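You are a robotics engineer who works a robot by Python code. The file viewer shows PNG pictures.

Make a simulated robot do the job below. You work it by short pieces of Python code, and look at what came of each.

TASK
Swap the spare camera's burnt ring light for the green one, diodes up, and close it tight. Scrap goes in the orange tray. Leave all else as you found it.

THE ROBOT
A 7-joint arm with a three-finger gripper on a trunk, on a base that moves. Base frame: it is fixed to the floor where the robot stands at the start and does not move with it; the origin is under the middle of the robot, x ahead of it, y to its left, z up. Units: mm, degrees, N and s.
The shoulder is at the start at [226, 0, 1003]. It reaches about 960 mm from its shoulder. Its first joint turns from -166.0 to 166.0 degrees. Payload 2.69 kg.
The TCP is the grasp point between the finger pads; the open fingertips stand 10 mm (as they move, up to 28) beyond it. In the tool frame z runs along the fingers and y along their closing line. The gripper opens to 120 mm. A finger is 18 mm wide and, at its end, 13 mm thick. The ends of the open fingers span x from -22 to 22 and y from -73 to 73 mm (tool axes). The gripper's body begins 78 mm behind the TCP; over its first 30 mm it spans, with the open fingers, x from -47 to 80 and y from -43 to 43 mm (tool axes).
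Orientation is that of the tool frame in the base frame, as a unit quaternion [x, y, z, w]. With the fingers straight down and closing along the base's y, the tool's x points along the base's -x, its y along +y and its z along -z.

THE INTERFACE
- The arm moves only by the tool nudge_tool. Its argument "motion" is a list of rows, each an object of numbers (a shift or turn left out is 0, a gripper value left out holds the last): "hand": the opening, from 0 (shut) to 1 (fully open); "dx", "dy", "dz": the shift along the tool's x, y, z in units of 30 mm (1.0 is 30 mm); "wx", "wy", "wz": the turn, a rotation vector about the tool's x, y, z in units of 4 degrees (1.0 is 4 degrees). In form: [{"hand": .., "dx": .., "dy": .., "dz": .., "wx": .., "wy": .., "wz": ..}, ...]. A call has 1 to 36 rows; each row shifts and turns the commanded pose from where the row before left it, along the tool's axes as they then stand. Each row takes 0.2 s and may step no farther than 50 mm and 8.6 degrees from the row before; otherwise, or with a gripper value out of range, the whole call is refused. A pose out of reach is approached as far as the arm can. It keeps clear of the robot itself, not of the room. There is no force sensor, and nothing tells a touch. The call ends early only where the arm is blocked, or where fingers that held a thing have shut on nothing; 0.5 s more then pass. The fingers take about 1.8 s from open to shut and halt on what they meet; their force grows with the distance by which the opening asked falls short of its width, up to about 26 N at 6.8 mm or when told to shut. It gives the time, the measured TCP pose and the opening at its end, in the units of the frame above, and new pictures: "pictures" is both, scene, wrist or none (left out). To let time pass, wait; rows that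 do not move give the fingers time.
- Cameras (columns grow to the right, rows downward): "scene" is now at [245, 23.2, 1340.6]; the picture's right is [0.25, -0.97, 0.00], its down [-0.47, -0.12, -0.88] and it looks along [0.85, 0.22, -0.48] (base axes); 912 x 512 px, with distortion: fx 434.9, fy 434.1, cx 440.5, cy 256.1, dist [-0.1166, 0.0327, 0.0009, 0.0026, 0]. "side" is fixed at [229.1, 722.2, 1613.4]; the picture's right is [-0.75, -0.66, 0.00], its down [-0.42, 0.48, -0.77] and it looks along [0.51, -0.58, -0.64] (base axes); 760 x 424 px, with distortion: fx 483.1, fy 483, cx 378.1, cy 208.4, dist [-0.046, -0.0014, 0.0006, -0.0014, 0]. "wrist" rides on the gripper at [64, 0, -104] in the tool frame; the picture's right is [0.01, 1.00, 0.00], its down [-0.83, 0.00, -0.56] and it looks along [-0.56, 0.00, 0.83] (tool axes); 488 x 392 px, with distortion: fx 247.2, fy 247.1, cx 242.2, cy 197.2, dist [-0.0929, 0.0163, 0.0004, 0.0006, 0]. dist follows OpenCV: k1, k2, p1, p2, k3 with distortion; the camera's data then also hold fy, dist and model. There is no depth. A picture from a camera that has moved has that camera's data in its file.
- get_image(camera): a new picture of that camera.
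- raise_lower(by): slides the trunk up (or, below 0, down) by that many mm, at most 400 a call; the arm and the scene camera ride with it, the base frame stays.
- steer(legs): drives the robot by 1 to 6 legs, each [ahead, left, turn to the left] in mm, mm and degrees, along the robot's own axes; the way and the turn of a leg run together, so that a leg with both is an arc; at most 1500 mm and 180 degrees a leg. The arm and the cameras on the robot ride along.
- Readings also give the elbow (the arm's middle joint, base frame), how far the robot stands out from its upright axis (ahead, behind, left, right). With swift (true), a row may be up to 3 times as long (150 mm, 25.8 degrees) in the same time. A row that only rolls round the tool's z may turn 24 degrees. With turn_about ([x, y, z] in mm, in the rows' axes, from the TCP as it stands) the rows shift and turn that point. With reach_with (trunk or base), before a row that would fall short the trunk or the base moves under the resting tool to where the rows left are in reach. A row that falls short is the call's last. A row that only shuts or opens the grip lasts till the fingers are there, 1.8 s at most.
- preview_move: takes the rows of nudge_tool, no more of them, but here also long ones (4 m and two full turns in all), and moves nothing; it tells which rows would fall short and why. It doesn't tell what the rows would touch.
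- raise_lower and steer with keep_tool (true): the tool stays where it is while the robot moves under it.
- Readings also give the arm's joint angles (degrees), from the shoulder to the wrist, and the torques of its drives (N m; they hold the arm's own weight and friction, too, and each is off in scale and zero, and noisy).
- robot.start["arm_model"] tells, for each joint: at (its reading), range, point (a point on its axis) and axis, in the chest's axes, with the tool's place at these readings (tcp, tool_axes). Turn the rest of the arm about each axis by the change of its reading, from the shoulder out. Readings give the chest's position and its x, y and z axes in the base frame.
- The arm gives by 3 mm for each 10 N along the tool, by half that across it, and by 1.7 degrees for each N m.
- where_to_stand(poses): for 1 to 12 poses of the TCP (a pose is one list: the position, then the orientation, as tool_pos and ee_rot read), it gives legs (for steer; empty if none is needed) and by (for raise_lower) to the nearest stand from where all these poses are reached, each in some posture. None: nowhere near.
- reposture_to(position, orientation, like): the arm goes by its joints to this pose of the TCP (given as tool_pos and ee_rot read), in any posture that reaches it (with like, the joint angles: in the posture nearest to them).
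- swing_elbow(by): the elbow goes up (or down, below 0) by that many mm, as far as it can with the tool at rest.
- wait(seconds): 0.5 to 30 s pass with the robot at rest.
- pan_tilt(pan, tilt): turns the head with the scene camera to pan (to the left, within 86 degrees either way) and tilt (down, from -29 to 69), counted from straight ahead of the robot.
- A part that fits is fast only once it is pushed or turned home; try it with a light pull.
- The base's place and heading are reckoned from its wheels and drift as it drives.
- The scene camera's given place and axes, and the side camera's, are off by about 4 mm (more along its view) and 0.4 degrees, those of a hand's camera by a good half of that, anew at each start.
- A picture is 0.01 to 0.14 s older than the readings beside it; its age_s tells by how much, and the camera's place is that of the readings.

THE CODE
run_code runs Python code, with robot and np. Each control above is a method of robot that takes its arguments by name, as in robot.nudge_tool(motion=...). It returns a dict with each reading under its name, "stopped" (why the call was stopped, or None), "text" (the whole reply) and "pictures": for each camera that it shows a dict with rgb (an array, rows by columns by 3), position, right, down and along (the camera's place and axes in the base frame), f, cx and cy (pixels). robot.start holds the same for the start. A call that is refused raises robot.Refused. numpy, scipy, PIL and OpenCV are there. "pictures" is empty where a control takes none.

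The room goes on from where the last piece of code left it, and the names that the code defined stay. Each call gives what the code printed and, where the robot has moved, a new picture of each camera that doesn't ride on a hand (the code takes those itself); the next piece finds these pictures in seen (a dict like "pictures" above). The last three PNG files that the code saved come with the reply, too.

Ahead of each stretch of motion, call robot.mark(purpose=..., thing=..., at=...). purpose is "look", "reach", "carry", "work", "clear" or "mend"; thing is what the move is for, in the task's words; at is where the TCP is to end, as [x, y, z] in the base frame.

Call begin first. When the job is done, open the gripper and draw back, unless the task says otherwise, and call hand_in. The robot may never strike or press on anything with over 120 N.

Request:
begin()

```text
The code runs in /workdir/runs/start0.
time: 0.0
tool_pos: [260.1, 329.6, 1130.7]
ee_rot: [0.001, 1.0, -0.001, 0.0]
opening: 119.8
joint angles: [-18.1, 119.9, -50.7, 105.3, -47.0, 113.4, -36.4]
joint torques: [0.13, 11.78, 5.05, -5.38, -0.06, -0.1, 0.04]
elbow: [503.2, 120.6, 1203.6]
trunk travel left (down, up): [-580.0, 33.0]
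robot x, y, heading: [-2.5, -0.0, -0.2]
stands out: [577.0, 306.0, 412.0, 306.0]
chest position: [127.3, -0.0, 1003.1]
chest axes: [[1.0, 0.0, 0.0], [0.0, 1.0, 0.0], [0.0, 0.0, 1.0]]
head pan, tilt: [14.7, 28.8]
at 0 s; pictures: scene, side
```

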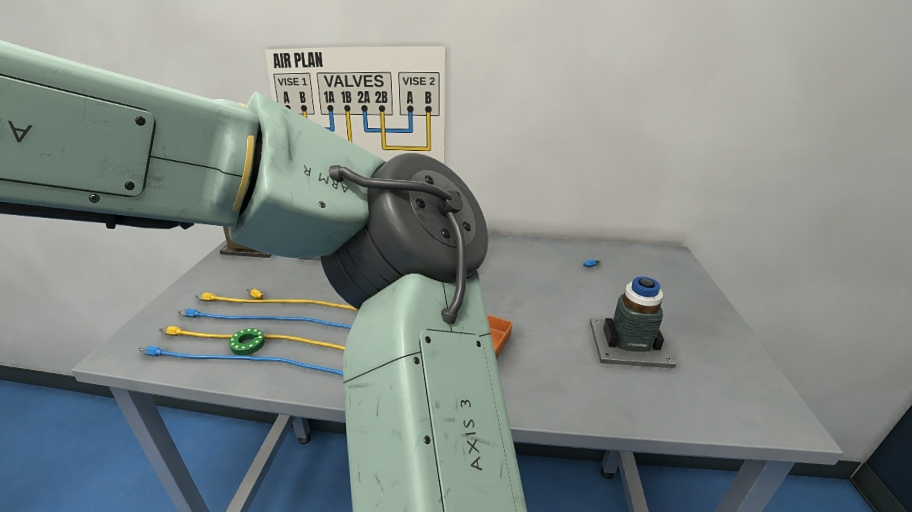

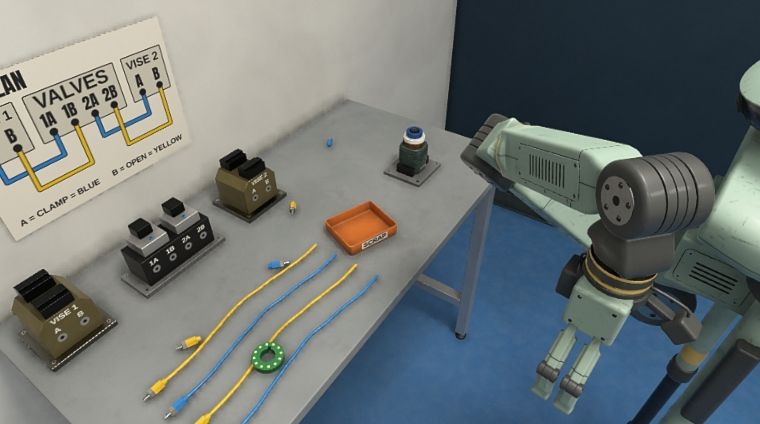

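```python
import cv2, json
from PIL import Image
print(robot.start.keys())
for k,v in robot.start.items():
    if k not in('pictures',): print(k, v)
for k,v in robot.start['pictures'].items():
    print(k, {a:(b if a!='rgb' else b.shape) for a,b in v.items()})
def crop(p,box,s,name):
    im=Image.fromarray(p['rgb'] if isinstance(p,dict) else p).crop(box)
    im=im.resize((int(im.width*s),int(im.height*s)),Image.BICUBIC); im.save(name)
P=robot.start['pictures']
crop(P['scene'],(570,250,710,390),7,'a.png')
crop(P['side'],(360,105,460,205),9,'b.png')
crop(P['side'],(210,310,330,410),8,'c.png')
```

```text
dict_keys(['stopped', 'text', 'time', 'tool_pos', 'ee_rot', 'opening', 'joint angles', 'joint torques', 'elbow', 'trunk travel left (down, up)', 'robot x, y, heading', 'stands out', 'chest position', 'chest axes', 'head pan, tilt', 'pictures', 'arm_model'])
stopped None
text time: 0.0
tool_pos: [260.1, 329.6, 1130.7]
ee_rot: [0.001, 1.0, -0.001, 0.0]
opening: 119.8
joint angles: [-18.1, 119.9, -50.7, 105.3, -47.0, 113.4, -36.4]
joint torques: [0.13, 11.78, 5.05, -5.38, -0.06, -0.1, 0.04]
elbow: [503.2, 120.6, 1203.6]
trunk travel left (down, up): [-580.0, 33.0]
robot x, y, heading: [-2.5, -0.0, -0.2]
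stands out: [577.0, 306.0, 412.0, 306.0]
chest position: [127.3, -0.0, 1003.1]
chest axes: [[1.0, 0.0, 0.0], [0.0, 1.0, 0.0], [0.0, 0.0, 1.0]]
head pan, tilt: [14.7, 28.8]
time 0.0
tool_pos [260.1, 329.6, 1130.7]
ee_rot [0.001, 1.0, -0.001, 0.0]
opening 119.8
joint angles [-18.1, 119.9, -50.7, 105.3, -47.0, 113.4, -36.4]
joint torques [0.13, 11.78, 5.05, -5.38, -0.06, -0.1, 0.04]
elbow [503.2, 120.6, 1203.6]
trunk travel left (down, up) [-580.0, 33.0]
robot x, y, heading [-2.5, -0.0, -0.2]
stands out [577.0, 306.0, 412.0, 306.0]
chest position [127.3, -0.0, 1003.1]
chest axes [[1.0, 0.0, 0.0], [0.0, 1.0, 0.0], [0.0, 0.0, 1.0]]
head pan, tilt [14.7, 28.8]
arm_model {'at': [-18.08, 119.9, -50.72, 105.31, -46.98, 113.42, -36.4], 'range': [[-164.0, 164.0], [-66.0, 124.0], [-147.0, 147.0], [2.0, 147.0], [-164.0, 164.0], [-115.0, 115.0], [-172.0, 172.0]], 'point': [[100.0, 0.0, 100.0], [100.0, 0.0, 0.0], [189.0, 29.1, 53.8], [377.6, 119.4, 198.8], [315.5, 197.2, 266.7], [134.7, 330.4, 364.1], [134.7, 330.4, 294.1]], 'axis': [[0.0, 0.0, -1.0], [0.3104, -0.9506, 0.0], [0.8241, 0.2691, 0.4984], [-0.1702, -0.7216, 0.671], [-0.7387, 0.5442, 0.3978], [-0.593, -0.8052, 0.0004], [-0.0005, -0.0001, -1.0]], 'slides': [False, False, False, False, False, False, False], 'tcp': [134.6, 330.3, 128.7], 'tool_axes': [[-1.0, -0.0005, 0.0005], [-0.0005, 1.0, -0.0001], [-0.0005, -0.0001, -1.0]]}
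scene {'position': array([ 245. ,   23.2, 1340.6]), 'right': array([ 0.253 , -0.9675,  0.    ]), 'down': array([-0.4664, -0.122 , -0.8761]), 'along': array([ 0.8476,  0.2217, -0.4821]), 'f': 434.9, 'cx': 440.5, 'cy': 256.1, 'fy': 434.1, 'dist': array([-0.1166,  0.0327,  0.0009,  0.0026,  0.    ]), 'model': 'radial', 'age_s': 0.03, 'rgb': (512, 912, 3)}
wrist {'position': array([ 198.2,  330.1, 1234.6]), 'right': array([-5.e-03,  1.e+00, -1.e-04]), 'down': array([0.833 , 0.0042, 0.5533]), 'along': array([ 0.5533,  0.0026, -0.833 ]), 'f': 247.2, 'cx': 242.2, 'cy': 197.2, 'fy': 247.1, 'dist': array([-0.0929,  0.0163,  0.0004,  0.0006,  0.    ]), 'model': 'radial', 'age_s': 0.041, 'rgb': (392, 488, 3)}
side {'position': array([ 229.1,  722.2, 1613.4]), 'right': array([-0.7512, -0.6601,  0.    ]), 'down': array([-0.4214,  0.4796, -0.7697]), 'along': array([ 0.5081, -0.5781, -0.6385]), 'f': 483.1, 'cx': 378.1, 'cy': 208.4, 'fy': 483.0, 'dist': array([-0.046 , -0.0014,  0.0006, -0.0014,  0.    ]), 'model': 'radial', 'age_s': 0.029, 'rgb': (424, 760, 3)}
at 0 s; pictures: a.png, b.png, c.png
```

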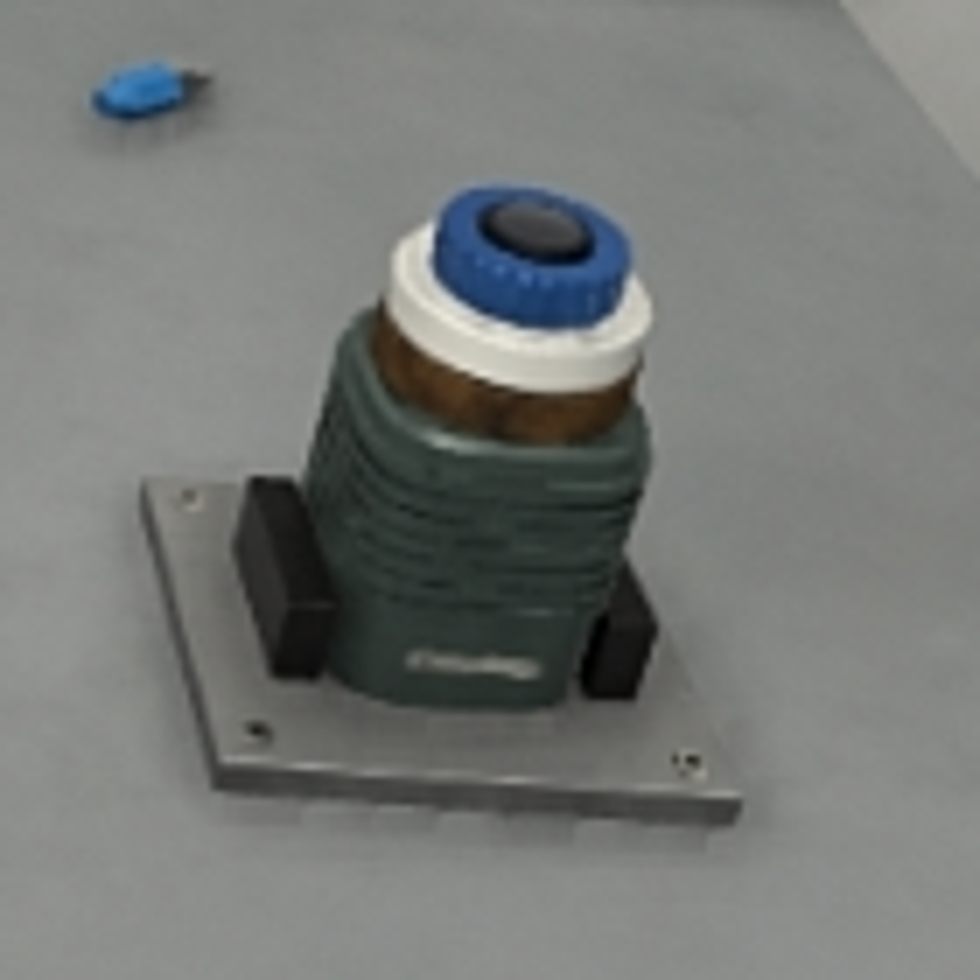

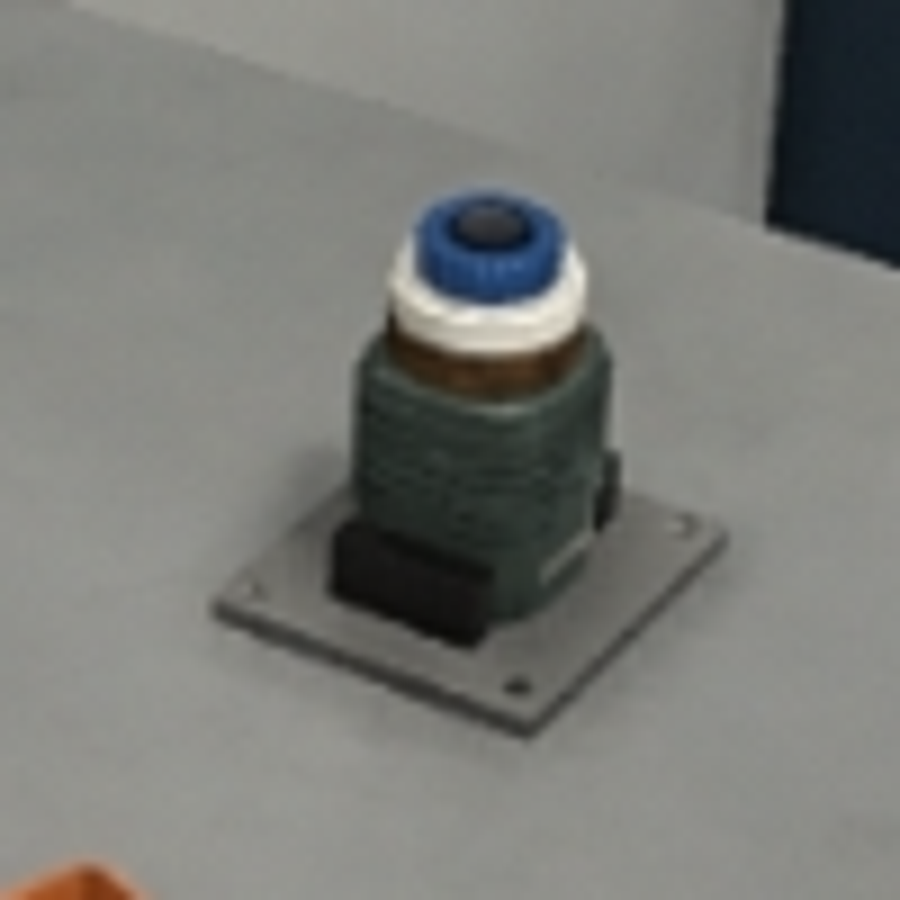

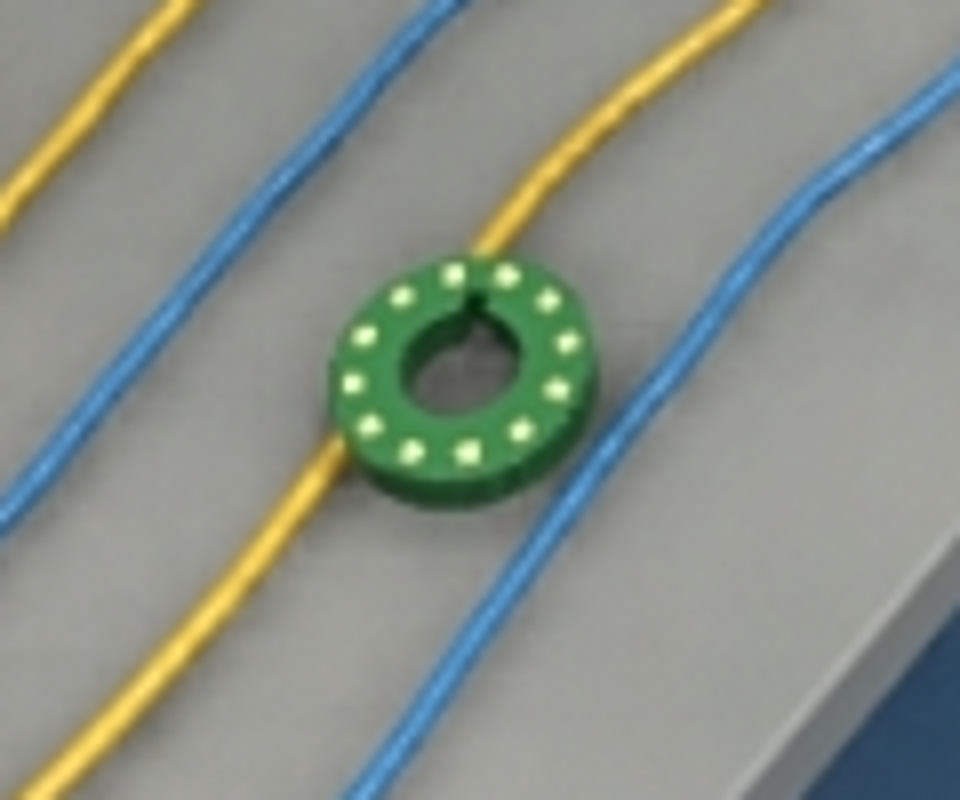

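```python
from scipy.spatial.transform import Rotation as Rot
from scipy.optimize import least_squares
def K(p): return np.array([[p['f'],0,p['cx']],[0,p.get('fy',p['f']),p['cy']],[0,0,1.]])
def RC(p):
    R=np.array([p['right'],p['down'],p['along']],float)
    u,s,vt=np.linalg.svd(R); return u@vt
def ray(p,u,v):
    x=cv2.undistortPointsIter(np.array([[[u,v]]],float),K(p),np.array(p['dist'],float),None,None,(3,100,1e-10))[0,0]
    d=RC(p).T@np.array([x[0],x[1],1]); return np.array(p['position'],float),d/np.linalg.norm(d)
def proj(p,X):
    X=np.atleast_2d(np.array(X,float)); Xc=(X-p['position'])@RC(p).T
    return cv2.projectPoints(Xc,np.zeros(3),np.zeros(3),K(p),np.array(p['dist'],float))[0][:,0]
def onz(p,u,v,z):
    o,d=ray(p,u,v); return o+d*(z-o[2])/d[2]
def tri(*obs):
    A=np.zeros((3,3));b=np.zeros(3);rs=[]
    for p,u,v in obs:
        o,d=ray(p,u,v);M=np.eye(3)-np.outer(d,d);A+=M;b+=M@o;rs.append((o,M))
    X=np.linalg.solve(A,b); return X.round(1),[round(float(np.linalg.norm(M@(X-o))),1) for o,M in rs]
np.set_printoptions(suppress=True,precision=2,linewidth=150)
sc,sd=P['scene'],P['side']
A=lambda x,y:(sc,570+x/7-.5,250+y/7-.5)
B=lambda x,y:(sd,360+x/9-.5,105+y/9-.5)
print('lens top',tri(A(536,228),B(490,224)))
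print('plate corners',tri(A(217,765),B(530,725)),tri(A(740,797),B(728,535)),tri(A(143,480),B(213,602)))
print('screws',tri(A(260,735),B(516,685)),tri(A(686,765),B(682,524)),tri(A(190,498),B(250,590)))
crop(P['scene'],(200,305,300,375),9,'a.png')
crop(P['side'],(300,170,420,280),8,'b.png')
crop(P['wrist'],(0,0,488,392),2,'c.png')
```

```text
lens top (array([ 869.4, -144.7,  984.8]), [0.5, 0.5])
plate corners (array([807.2, -91.9, 869.2]), [1.4, 1.4]) (array([ 821.8, -208.9,  869.2]), [2.4, 2.4]) (array([915.5, -78.9, 868.6]), [1.6, 1.6])
screws (array([ 820.2, -102.4,  870.2]), [0.5, 0.5]) (array([ 831.6, -199.1,  871.1]), [0.1, 0.1]) (array([911.1, -90.7, 868.5]), [1.3, 1.3])
at 0 s; pictures: a.png, b.png, c.png
```

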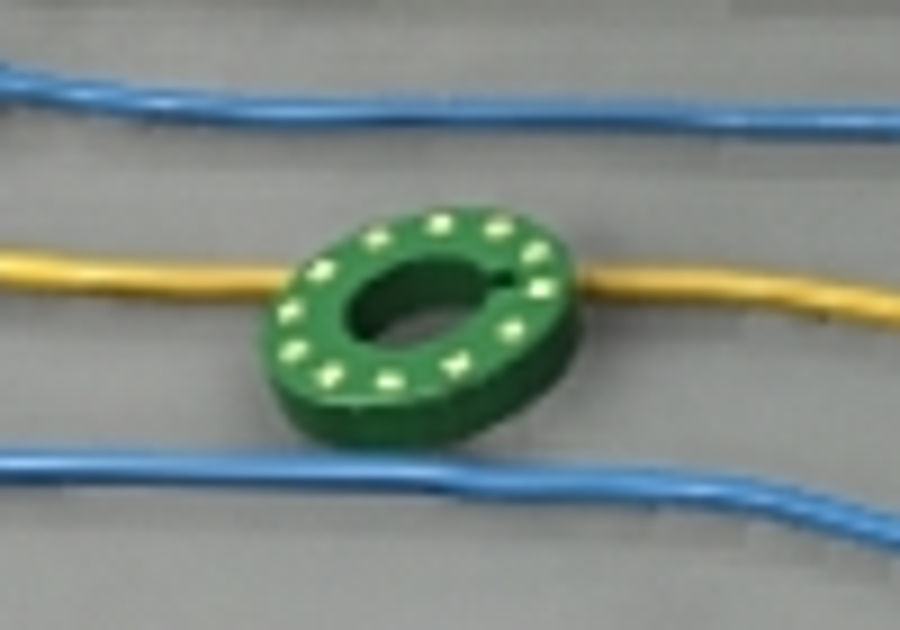

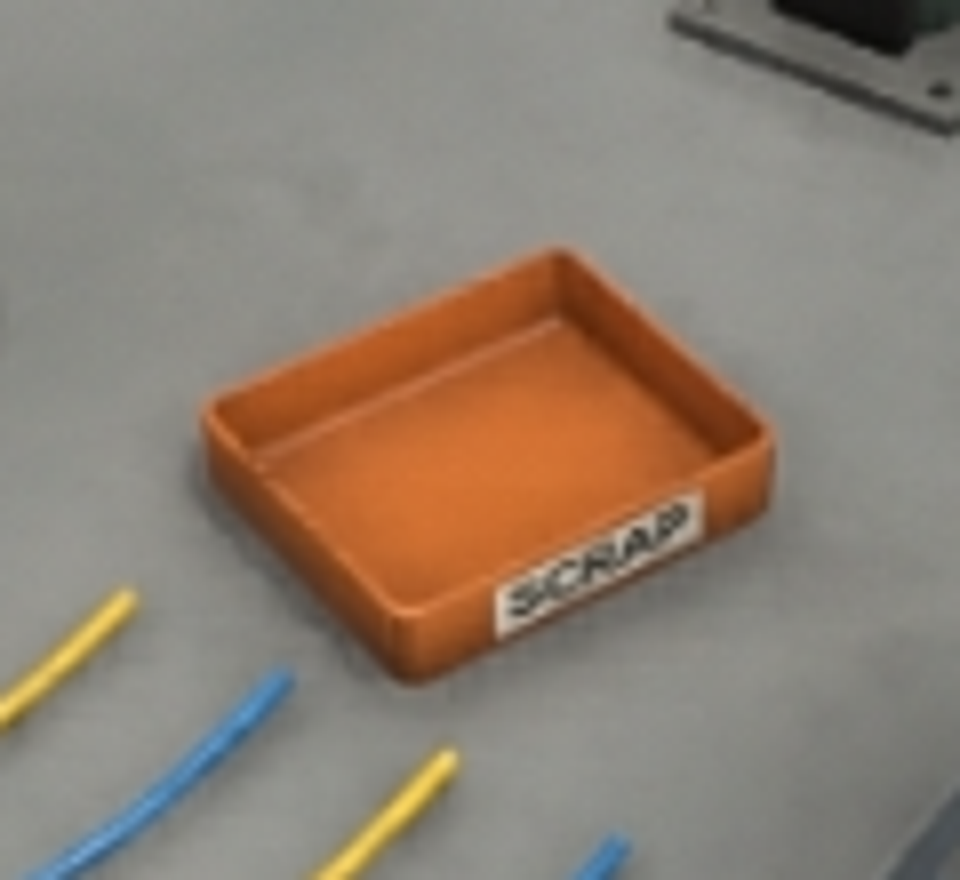

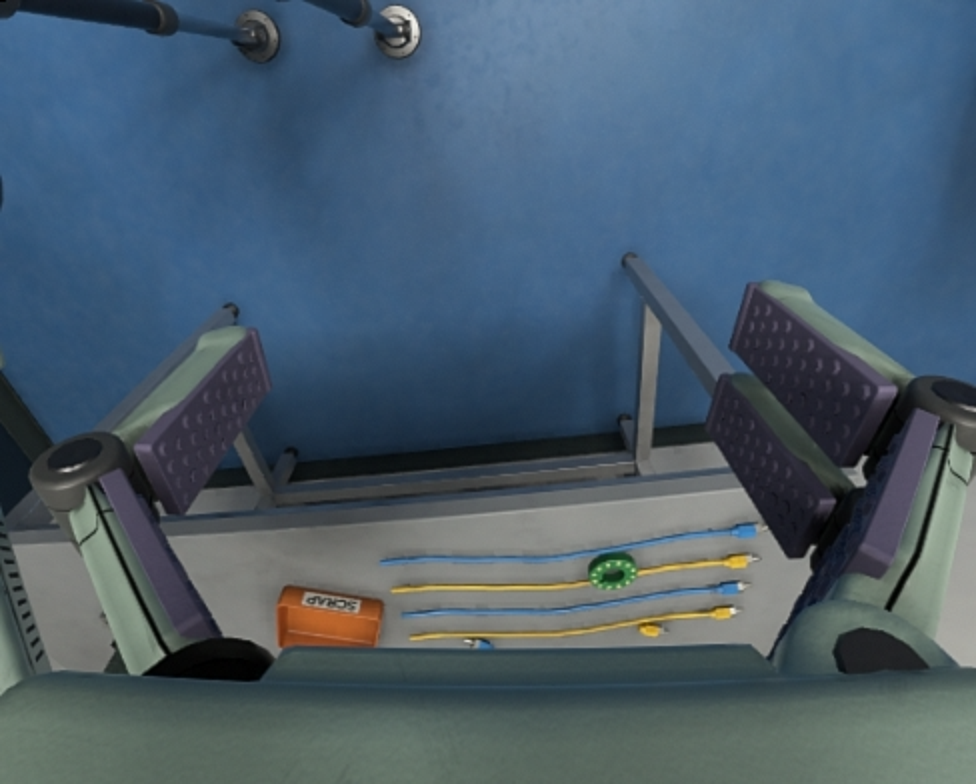

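```python
Ls=[(453,273),(507,274),(548,299),(568,342),(557,389),(521,430),(468,452),(412,451),(370,426),(352,383),(364,335),(402,296)]
Lc=[(536,251),(540,288),(511,330),(455,364),(390,381),(329,376),(293,350),(289,311),(320,269),(376,237),(440,223),(498,228)]
L=[]
for a,b in zip(Ls,Lc):
    X,e=tri((sd,210+a[0]/8-.5,310+a[1]/8-.5),(sc,200+b[0]/9-.5,305+b[1]/9-.5)); L.append(X); print(X,e)
L=np.array(L);c=L.mean(0);u,s,vt=np.linalg.svd(L-c);print(c,vt[2],np.linalg.norm(L-c,axis=1))
print('notch dir',(L[0]+L[1])/2-c)
for q in[(200,412),(560,245),(778,430),(400,615)]: print(onz(sd,300+q[0]/8-.5,170+q[1]/8-.5,890))
print(tri((sd,300+560/8-.5,170+245/8-.5),(sc,476,313)),tri((sd,300+560/8-.5,170+245/8-.5),(sc,513,322)))
# table corners
print(tri((sc,688,247),(sd,347,99)))
for q in [(73,371),(843,453),(688,247)]: print(onz(sc,*q,863))
for q in [(290,424),(493,183),(347,99)]: print(onz(sd,*q,863))
```

```text
[720.  470.8 873.7] [2.2, 2.2]
[710.3 463.  874.1] [2.1, 2.1]
[698.2 461.2 874. ] [2.1, 2.1]
[686.5 465.4 874.1] [2.3, 2.3]
[679.2 474.7 873.7] [2.3, 2.3]
[677.  486.6 873.9] [2.3, 2.3]
[681.2 497.8 874. ] [2.2, 2.2]
[690.4 505.8 874.2] [2.2, 2.2]
[702.4 507.9 874.2] [2.5, 2.5]
[714.2 503.7 873.9] [2.4, 2.4]
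[721.9 494.3 873.8] [2.2, 2.2]
[723.8 482.2 873.7] [2.3, 2.3]
[700.42 484.45 873.94] [-0.  0. -1.] [23.87 23.61 23.36 23.6  23.36 23.52 23.41 23.59 23.53 23.67 23.63 23.48]
notch dir [ 14.73 -17.55  -0.04]
[866.71 181.32 890.  ]
[840.74  57.42 890.  ]
[738.35  78.82 890.  ]
[766.66 203.33 890.  ]
(array([793.1, 107.6, 940.2]), [4.3, 4.3]) (array([844.5,  53.8, 887.8]), [1.6, 1.6])
(array([1301.7, -337.9,  852.9]), [1.8, 1.8])
[556.19 726.92 863.  ]
[ 699.06 -402.97  863.  ]
[1283.76 -332.15  863.  ]
[576.56 538.96 863.  ]
[ 669.67 -233.11  863.  ]
[1284.75 -320.97  863.  ]
at 0 s; pictures: none, as the robot has not moved
```

```python
AM=robot.start['arm_model']
def fk(q,chest):
    T=np.eye(4);pts=[]
    for i in range(7):
        a=np.array(AM['axis'][i]);a=a/np.linalg.norm(a);p=np.array(AM['point'][i])
        pts.append((T@np.r_[p,1])[:3]+chest)
        R=Rot.from_rotvec(a*np.radians(q[i]-AM['at'][i])).as_matrix()
        M=np.eye(4);M[:3,:3]=R;M[:3,3]=p-R@p;T=T@M
    return (T@np.r_[AM['tcp'],1])[:3]+chest, T[:3,:3]@np.array(AM['tool_axes']).T, np.array(pts)
R0=np.diag([-1.,1,-1])
def Ryaw(y): return Rot.from_euler('z',y,degrees=True).as_matrix()@R0
lo,hi=np.array(AM['range']).T
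def ik(pos,R,q0,chest,w=0.02):
    def f(q):
        p,Rq,_=fk(q,chest)
        return np.r_[p-pos,300*Rot.from_matrix(Rq@R.T).as_rotvec(),w*(q-q0)]
    r=least_squares(f,np.clip(q0,lo+.1,hi-.1),bounds=(lo,hi)); return r.x,np.linalg.norm(r.fun[:6])
ch=np.array([127.3+130,0,1003.1])
for nm,pos in [('cam',(869,-145,990)),('camhi',(869,-145,1070)),('tray',(803,130,890)),('green',(700,484,885)),('park',(800,-290,885))]:
    for q0 in ([0,110,0,70,0,90,0],[-30,100,-50,70,-47,100,-36]):
        q,e=ik(np.array(pos),Ryaw(0),np.array(q0,float),ch); print(nm,q.round(0),round(e,1),fk(q,ch)[2][3].round(0))
def circ(c,r,n=90):
    t=np.linspace(0,2*np.pi,n); return np.c_[c[0]+r*np.cos(t),c[1]+r*np.sin(t),np.full(n,c[2])]
def overlay(p,box,s,curves,name,pts=()):
    im=Image.fromarray(p['rgb']).crop(box); im=np.array(im.resize((int(im.width*s),int(im.height*s)),Image.BICUBIC))
    for cu in curves:
        uv=(proj(p,cu)+.5-np.array(box[:2]))*s
        cv2.polylines(im,[(uv*16).astype(np.int32)],False,(255,0,0),1,cv2.LINE_AA,4)
    for X in pts:
        uv=(proj(p,X)[0]+.5-np.array(box[:2]))*s
        cv2.drawMarker(im,tuple(int(round(a)) for a in uv),(255,0,255),cv2.MARKER_CROSS,12,1)
    Image.fromarray(im).save(name)
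cx,cy=869.4,-144.7
cur=[circ((cx,cy,984),22),circ((cx,cy,970),22),circ((cx,cy,970),29),circ((cx,cy,958),29),circ((cx,cy,944),29)]
overlay(sc,(605,265,685,345),11,cur,'a.png');overlay(sd,(385,115,445,175),15,cur,'b.png')
```

```text
cam [-28. 103.  70.  86.  78. 110. 118.] 0.0 [ 681.  134. 1093.]
cam [  58.   98.  -65.   86.  -83.  115. -149.] 0.0 [ 573. -283. 1069.]
camhi [-25. 111.  68.  76.  73. 115. 122.] 0.0 [ 671.  111. 1144.]
camhi [  57.  111.  -68.   76.  -73.  115. -153.] 0.0 [ 566. -259. 1144.]
tray [  38.   95.  -76.  108.  -80.  102. -108.] 0.0 [ 661. -193. 1046.]
tray [  36.   89.  -71.  108.  -85.  108. -107.] 0.0 [ 668. -185. 1011.]
green [-15. 100. -85.  78. -81.  97. -86.] 0.0 [ 690.  126. 1070.]
green [-15.  98. -82.  78. -84.  99. -86.] 0.0 [ 691.  128. 1058.]
park [-15.  99.  81.  94.  81.  98.  99.] 0.0 [ 710.   56. 1063.]
park [  79.   90.  -73.   94.  -89.  107. -165.] 0.0 [ 460. -347. 1012.]
at 0 s; pictures: a.png, b.png
```

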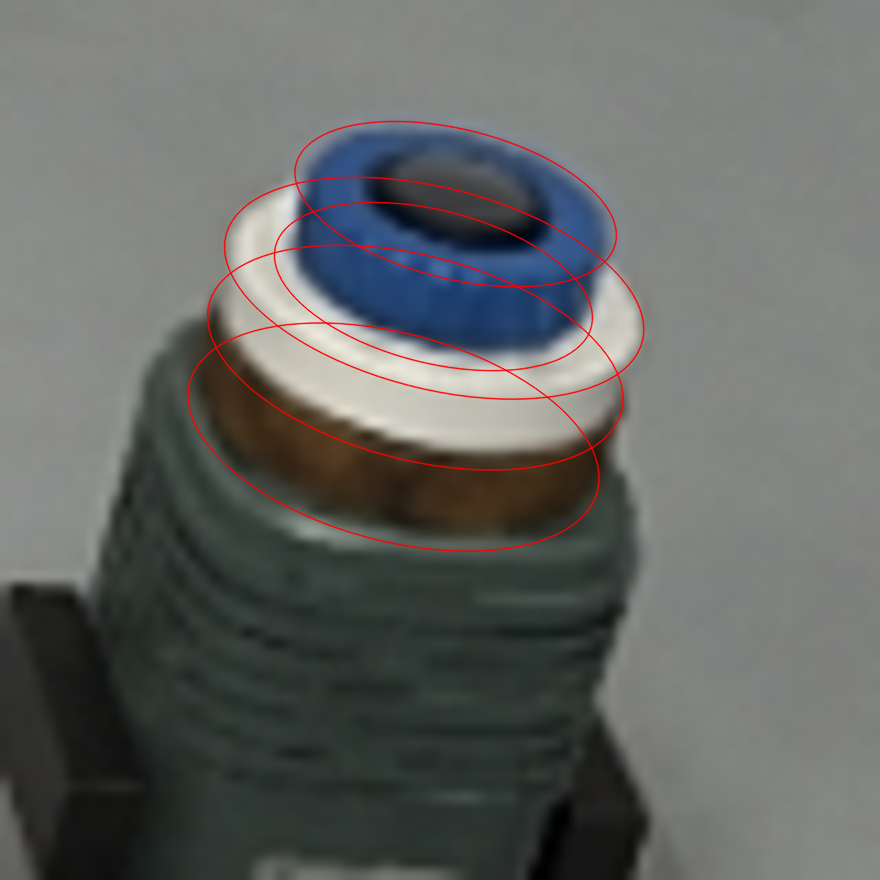

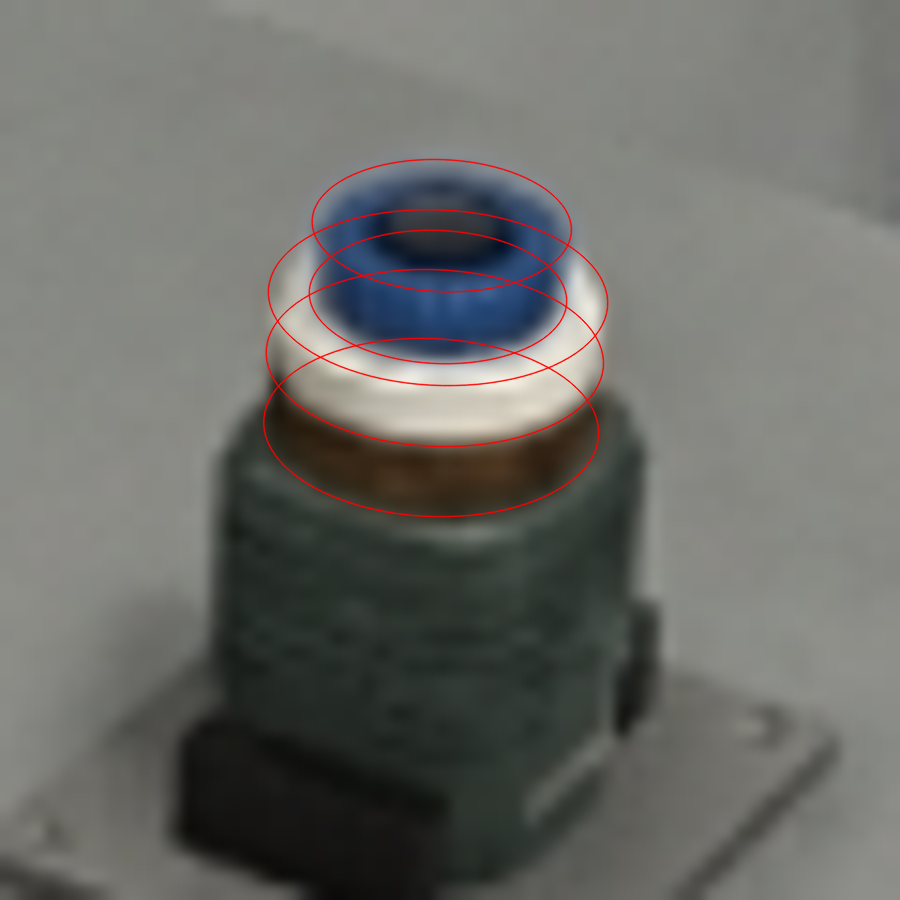

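```python
def best(pos,ch,sgn=-1,yaw=0):
    out=[]
    for j3 in np.arange(0,95,5)*sgn:
        def f(x):
            q=np.r_[x[:2],j3,x[2:]];p,Rq,_=fk(q,ch)
            return np.r_[p-pos,300*Rot.from_matrix(Rq@Ryaw(yaw).T).as_rotvec()]
        az=-np.degrees(np.arctan2(pos[1]-ch[1],pos[0]-ch[0]-100))
        r=least_squares(f,[az-j3*.5,120-abs(j3)*.3,70,j3,100,sgn*(180-abs(j3))-az*0])
        q=np.r_[r.x[:2],j3,r.x[2:]]
        if np.linalg.norm(r.fun)<.5: out.append((min(np.min((q-lo)[:6]),np.min((hi-q)[:6])),q))
    return max(out,key=lambda a:a[0]) if out else (None,None)
for fw in (60,130,200,260):
    ch=np.array([127.3+fw,0,1033.1]);print('fw',fw)
    for nm,pos in [('cam',(869,-145,1000)),('camhi',(869,-145,1060)),('tray',(803,130,890)),('green',(700,484,885)),('park',(790,-30,885))]:
        m,q=best(np.array(pos),ch); print(' ',nm,None if m is None else (round(m,1),q.round(0),fk(q,ch)[2][3].round(0)))
```

```text
fw 60
  cam (np.float64(13.8), array([  51.,  109.,  -85.,   69.,  -73.,  101., -159.]), array([ 529., -240., 1155.]))
  camhi (np.float64(9.2), array([  48.,  115.,  -85.,   62.,  -70.,  106., -162.]), array([ 532., -218., 1187.]))
  tray (np.float64(20.8), array([  34.,   99.,  -85.,   95.,  -80.,   94., -118.]), array([ 602., -169., 1093.]))
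  green (np.float64(21.2), array([-16.,  99., -90.,  66., -81.,  94., -97.]), array([ 619.,  133., 1091.]))
  park (np.float64(22.0), array([  55.,   99.,  -85.,  101.,  -80.,   93., -133.]), array([ 520., -270., 1095.]))
fw 130
  cam (np.float64(14.4), array([  63.,  110.,  -80.,   87.,  -71.,  100., -152.]), array([ 543., -283., 1160.]))
  camhi (np.float64(7.8), array([  60.,  112.,  -75.,   81.,  -69.,  107., -153.]), array([ 551., -270., 1177.]))
  tray (np.float64(21.4), array([  40.,  103.,  -85.,  109.,  -77.,   90., -110.]), array([ 649., -197., 1114.]))
  green (np.float64(23.0), array([-15., 101., -90.,  79., -79.,  92., -86.]), array([ 691.,  123., 1101.]))
  park (np.float64(20.3), array([  63.,  104.,  -85.,  116.,  -76.,   88., -127.]), array([ 545., -296., 1121.]))
fw 200
  cam (np.float64(14.5), array([  73.,  109.,  -75.,  102.,  -68.,  100., -147.]), array([ 557., -312., 1162.]))
  camhi (np.float64(9.1), array([  72.,  113.,  -70.,   96.,  -64.,  106., -148.]), array([ 563., -300., 1182.]))
  tray (np.float64(21.6), array([  43.,   99.,  -80.,  123.,  -77.,   93., -100.]), array([ 709., -218., 1096.]))
  green (np.float64(21.4), array([-15., 103., -90.,  89., -77.,  90., -75.]), array([ 757.,  127., 1112.]))
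  park (np.float64(18.1), array([  71.,  101.,  -80.,  129.,  -76.,   91., -121.]), array([ 577., -322., 1105.]))
fw 260
  cam (np.float64(14.9), array([  82.,  108.,  -70.,  113.,  -65.,  100., -143.]), array([ 568., -330., 1158.]))
  camhi (np.float64(9.8), array([  81.,  112.,  -65.,  107.,  -60.,  105., -145.]), array([ 572., -318., 1184.]))
  tray (np.float64(14.3), array([ 44.,  93., -75., 133., -77.,  99., -90.]), array([ 769., -225., 1064.]))
  green (np.float64(20.9), array([-18.,  98., -85.,  96., -81.,  94., -66.]), array([ 815.,  143., 1089.]))
  park (np.float64(7.7), array([  76.,   96.,  -75.,  139.,  -75.,   95., -115.]), array([ 606., -339., 1078.]))
at 0 s; pictures: none, as the robot has not moved
```

```python
robot.mark(purpose='reach',thing="the spare camera's blue lock ring",at=[869,-145,1000])
r=robot.steer(legs=[[100,0,0]]); print(r['text'])
ch=np.array(r['chest position'])
for pos in [(825,-65,1075),(869,-145,1045),(869,-145,1000)]:
    print(best(np.array(pos),ch))
```

```text
time: 1.6
tool_pos: [359.8, 330.0, 1131.9]
ee_rot: [0.0, 1.0, -0.001, 0.0]
opening: 119.8
joint angles: [-18.1, 119.9, -50.7, 105.3, -47.0, 113.4, -36.4]
joint torques: [-0.1, 12.09, 4.93, -5.4, -0.12, -0.11, 0.04]
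elbow: [603.5, 119.8, 1202.2]
trunk travel left (down, up): [-580.0, 33.0]
robot x, y, heading: [98.1, 3.6, -0.0]
stands out: [576.0, 306.0, 412.0, 306.0]
chest position: [225.2, -0.6, 1002.9]
chest axes: [[1.0, 0.0005, 0.0003], [-0.0005, 1.0, 0.0], [-0.0003, 0.0, 1.0]]
head pan, tilt: [14.7, 28.8]
(np.float64(4.376111360786254), array([  55.16,  119.62,  -75.  ,   81.83,  -61.43,  107.04, -144.97]))
(np.float64(8.203414052300815), array([  54.45,  115.57,  -80.  ,   70.94,  -68.13,  106.8 , -157.96]))
(np.float64(11.06761153881638), array([  56.2 ,  111.02,  -80.  ,   76.6 ,  -71.29,  103.93, -155.43]))
at 2 s; pictures: scene, side
```

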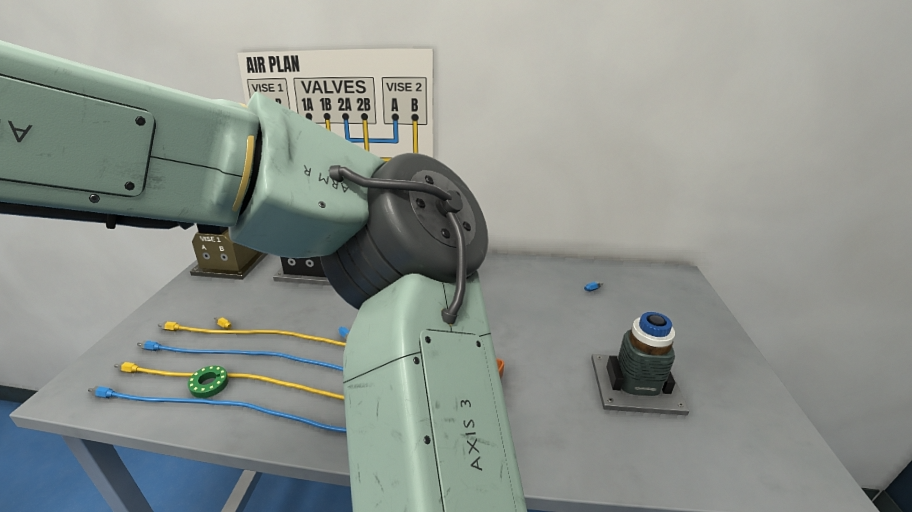

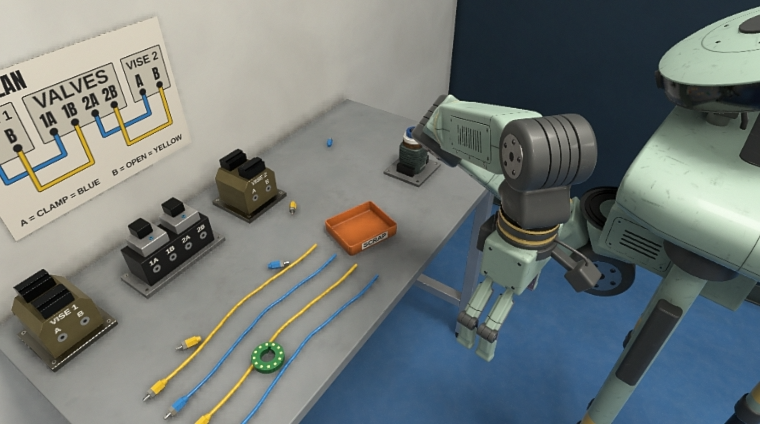

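```python
sc1=seen['scene']
def quat(y): return Rot.from_matrix(Ryaw(y)).as_quat().tolist()
robot.mark(purpose='reach',thing="the spare camera's blue lock ring",at=[869,-145,1000])
r=robot.reposture_to(position=[868,-105,1062],orientation=quat(-120),like=[54,117,-77,74,-64,108,-35]); print(r['text'])
def wr():
    g=robot.get_image(camera='wrist'); p=g['pictures']['wrist']; return p,g
w1,g=wr(); print(g['text']); print({a:b for a,b in w1.items() if a!='rgb'})
w1['tool_pos']=r['tool_pos'];w1['ee_rot']=r['ee_rot']
crop(w1,(0,0,488,392),2.5,'a.png')
```

```text
time: 4.7
tool_pos: [869.2, -105.2, 1062.1]
ee_rot: [0.866, 0.5, 0.0, 0.0]
opening: 119.8
joint angles: [51.2, 117.1, -79.1, 71.0, -66.7, 107.9, -33.7]
joint torques: [-0.51, 20.1, 6.25, -3.07, -0.19, -0.07, 0.08]
elbow: [552.1, -224.7, 1172.3]
trunk travel left (down, up): [-580.0, 33.0]
robot x, y, heading: [98.5, 3.6, -0.0]
stands out: [850.0, 306.0, 306.0, 306.0]
chest position: [225.6, -0.9, 1003.0]
chest axes: [[1.0, 0.0005, 0.0], [-0.0005, 1.0, -0.0001], [0.0, 0.0001, 1.0]]
head pan, tilt: [14.7, 28.8]
taken
{'position': array([ 901. ,  -50.3, 1164.9]), 'right': array([ 0.87, -0.5 ,  0.  ]), 'down': array([-0.41, -0.72,  0.56]), 'along': array([-0.28, -0.48, -0.83]), 'f': 247.2, 'cx': 242.2, 'cy': 197.2, 'fy': 247.1, 'dist': array([-0.09,  0.02,  0.  ,  0.  ,  0.  ]), 'model': 'radial', 'age_s': 0.034}
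at 5 s; pictures: scene, side, a.png
```

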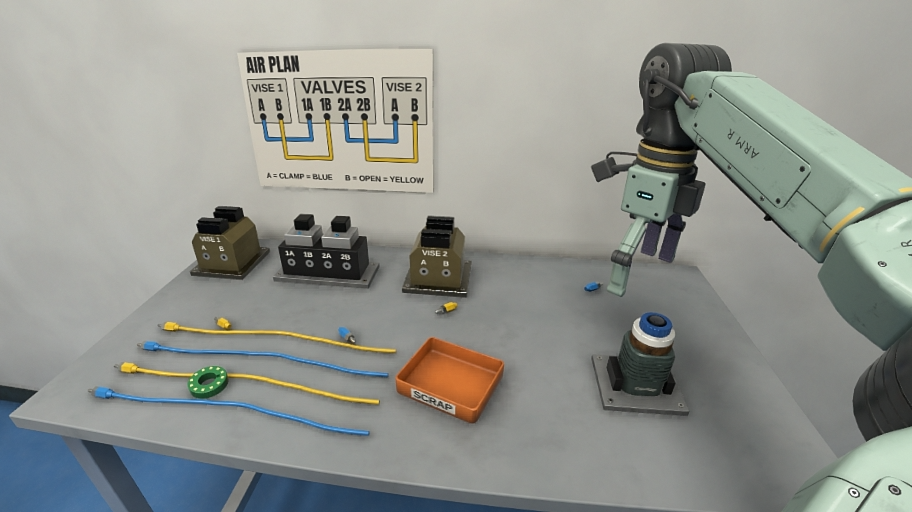

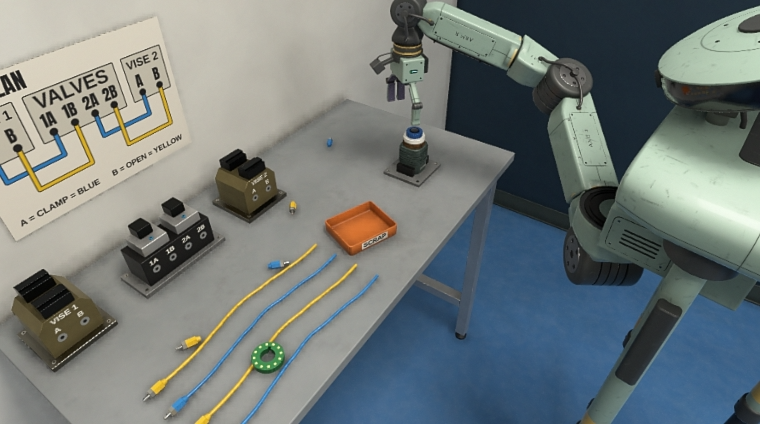

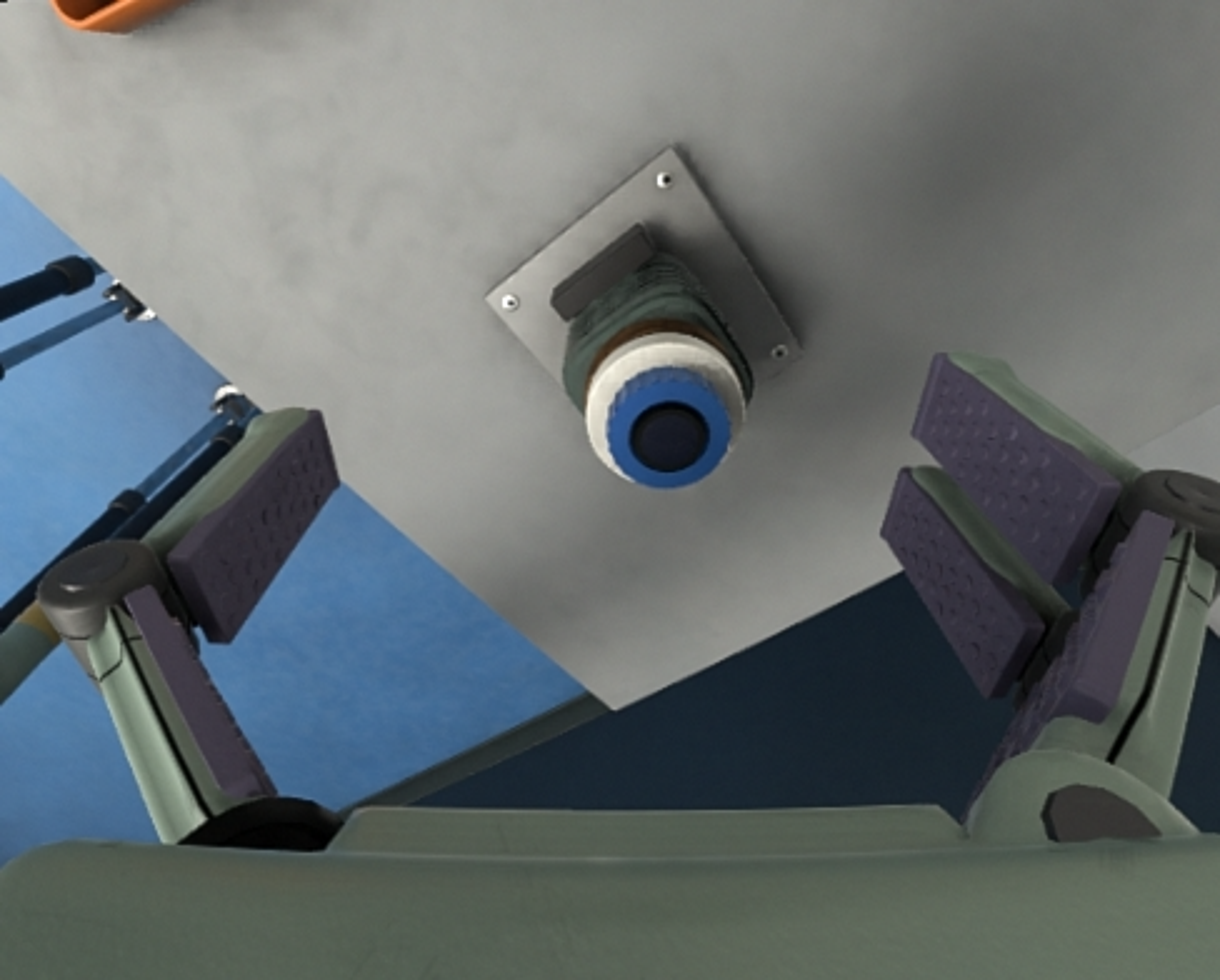

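```python
sc2=seen['scene'];sd2=seen['side']
W=lambda p,x,y,s=2.5,o=(0,0):(p,o[0]+x/s-.5,o[1]+y/s-.5)
print(tri(W(w1,669,437),A(536,228),B(490,224)), onz(*W(w1,669,437),985))
print(tri(W(w1,669,437),(sc2,655.5,320.5)))
def toolcam(p):
    R=Rot.from_quat(p['ee_rot']).as_matrix();q=dict(p)
    q['position']=R.T@(p['position']-np.array(p['tool_pos']))
    for k in('right','down','along'): q[k]=R.T@p[k]
    return q
t1=toolcam(w1);print(t1['position'],np.round(RC(t1),4).tolist())
def ony(p,u,v,y):
    o,d=ray(p,u,v); return o+d*(y-o[1])/d[1]
crop(w1,(50,140,170,270),8,'a.png');crop(w1,(335,125,465,290),6,'b.png');crop(w1,(215,95,315,205),9,'c.png')
for q in [(322,412),(340,487),(183,568),(228,642)]: print(ony(*W(t1,*q),-60))
for q in [(934,355),(911,435),(902,468),(880,533),(1100,500),(1055,585),(990,697)]: print(ony(*W(t1,*q),60))
```

```text
(array([ 870. , -145.2,  984.4]), [0.3, 0.5, 0.7]) [ 870.21 -145.27  985.  ]
(array([ 870.1, -144.5,  984.2]), [1.1, 1.1])
[  63.44    0.09 -102.8 ] [[0.0018, 1.0, -0.0005], [-0.8309, 0.0012, -0.5563], [-0.5563, 0.0014, 0.8309]]
[  6.69 -60.    13.13]
[-11.58 -60.    12.08]
[  8.03 -60.   -38.97]
[ -8.62 -60.   -37.51]
[23.78 60.    2.37]
[ 7.23 60.    2.25]
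[-0.17 60.    1.92]
[-17.29  60.     2.71]
[ 23.66  60.   -44.46]
[  9.88  60.   -44.4 ]
[-13.97  60.   -43.87]
at 5 s; pictures: a.png, b.png, c.png
```

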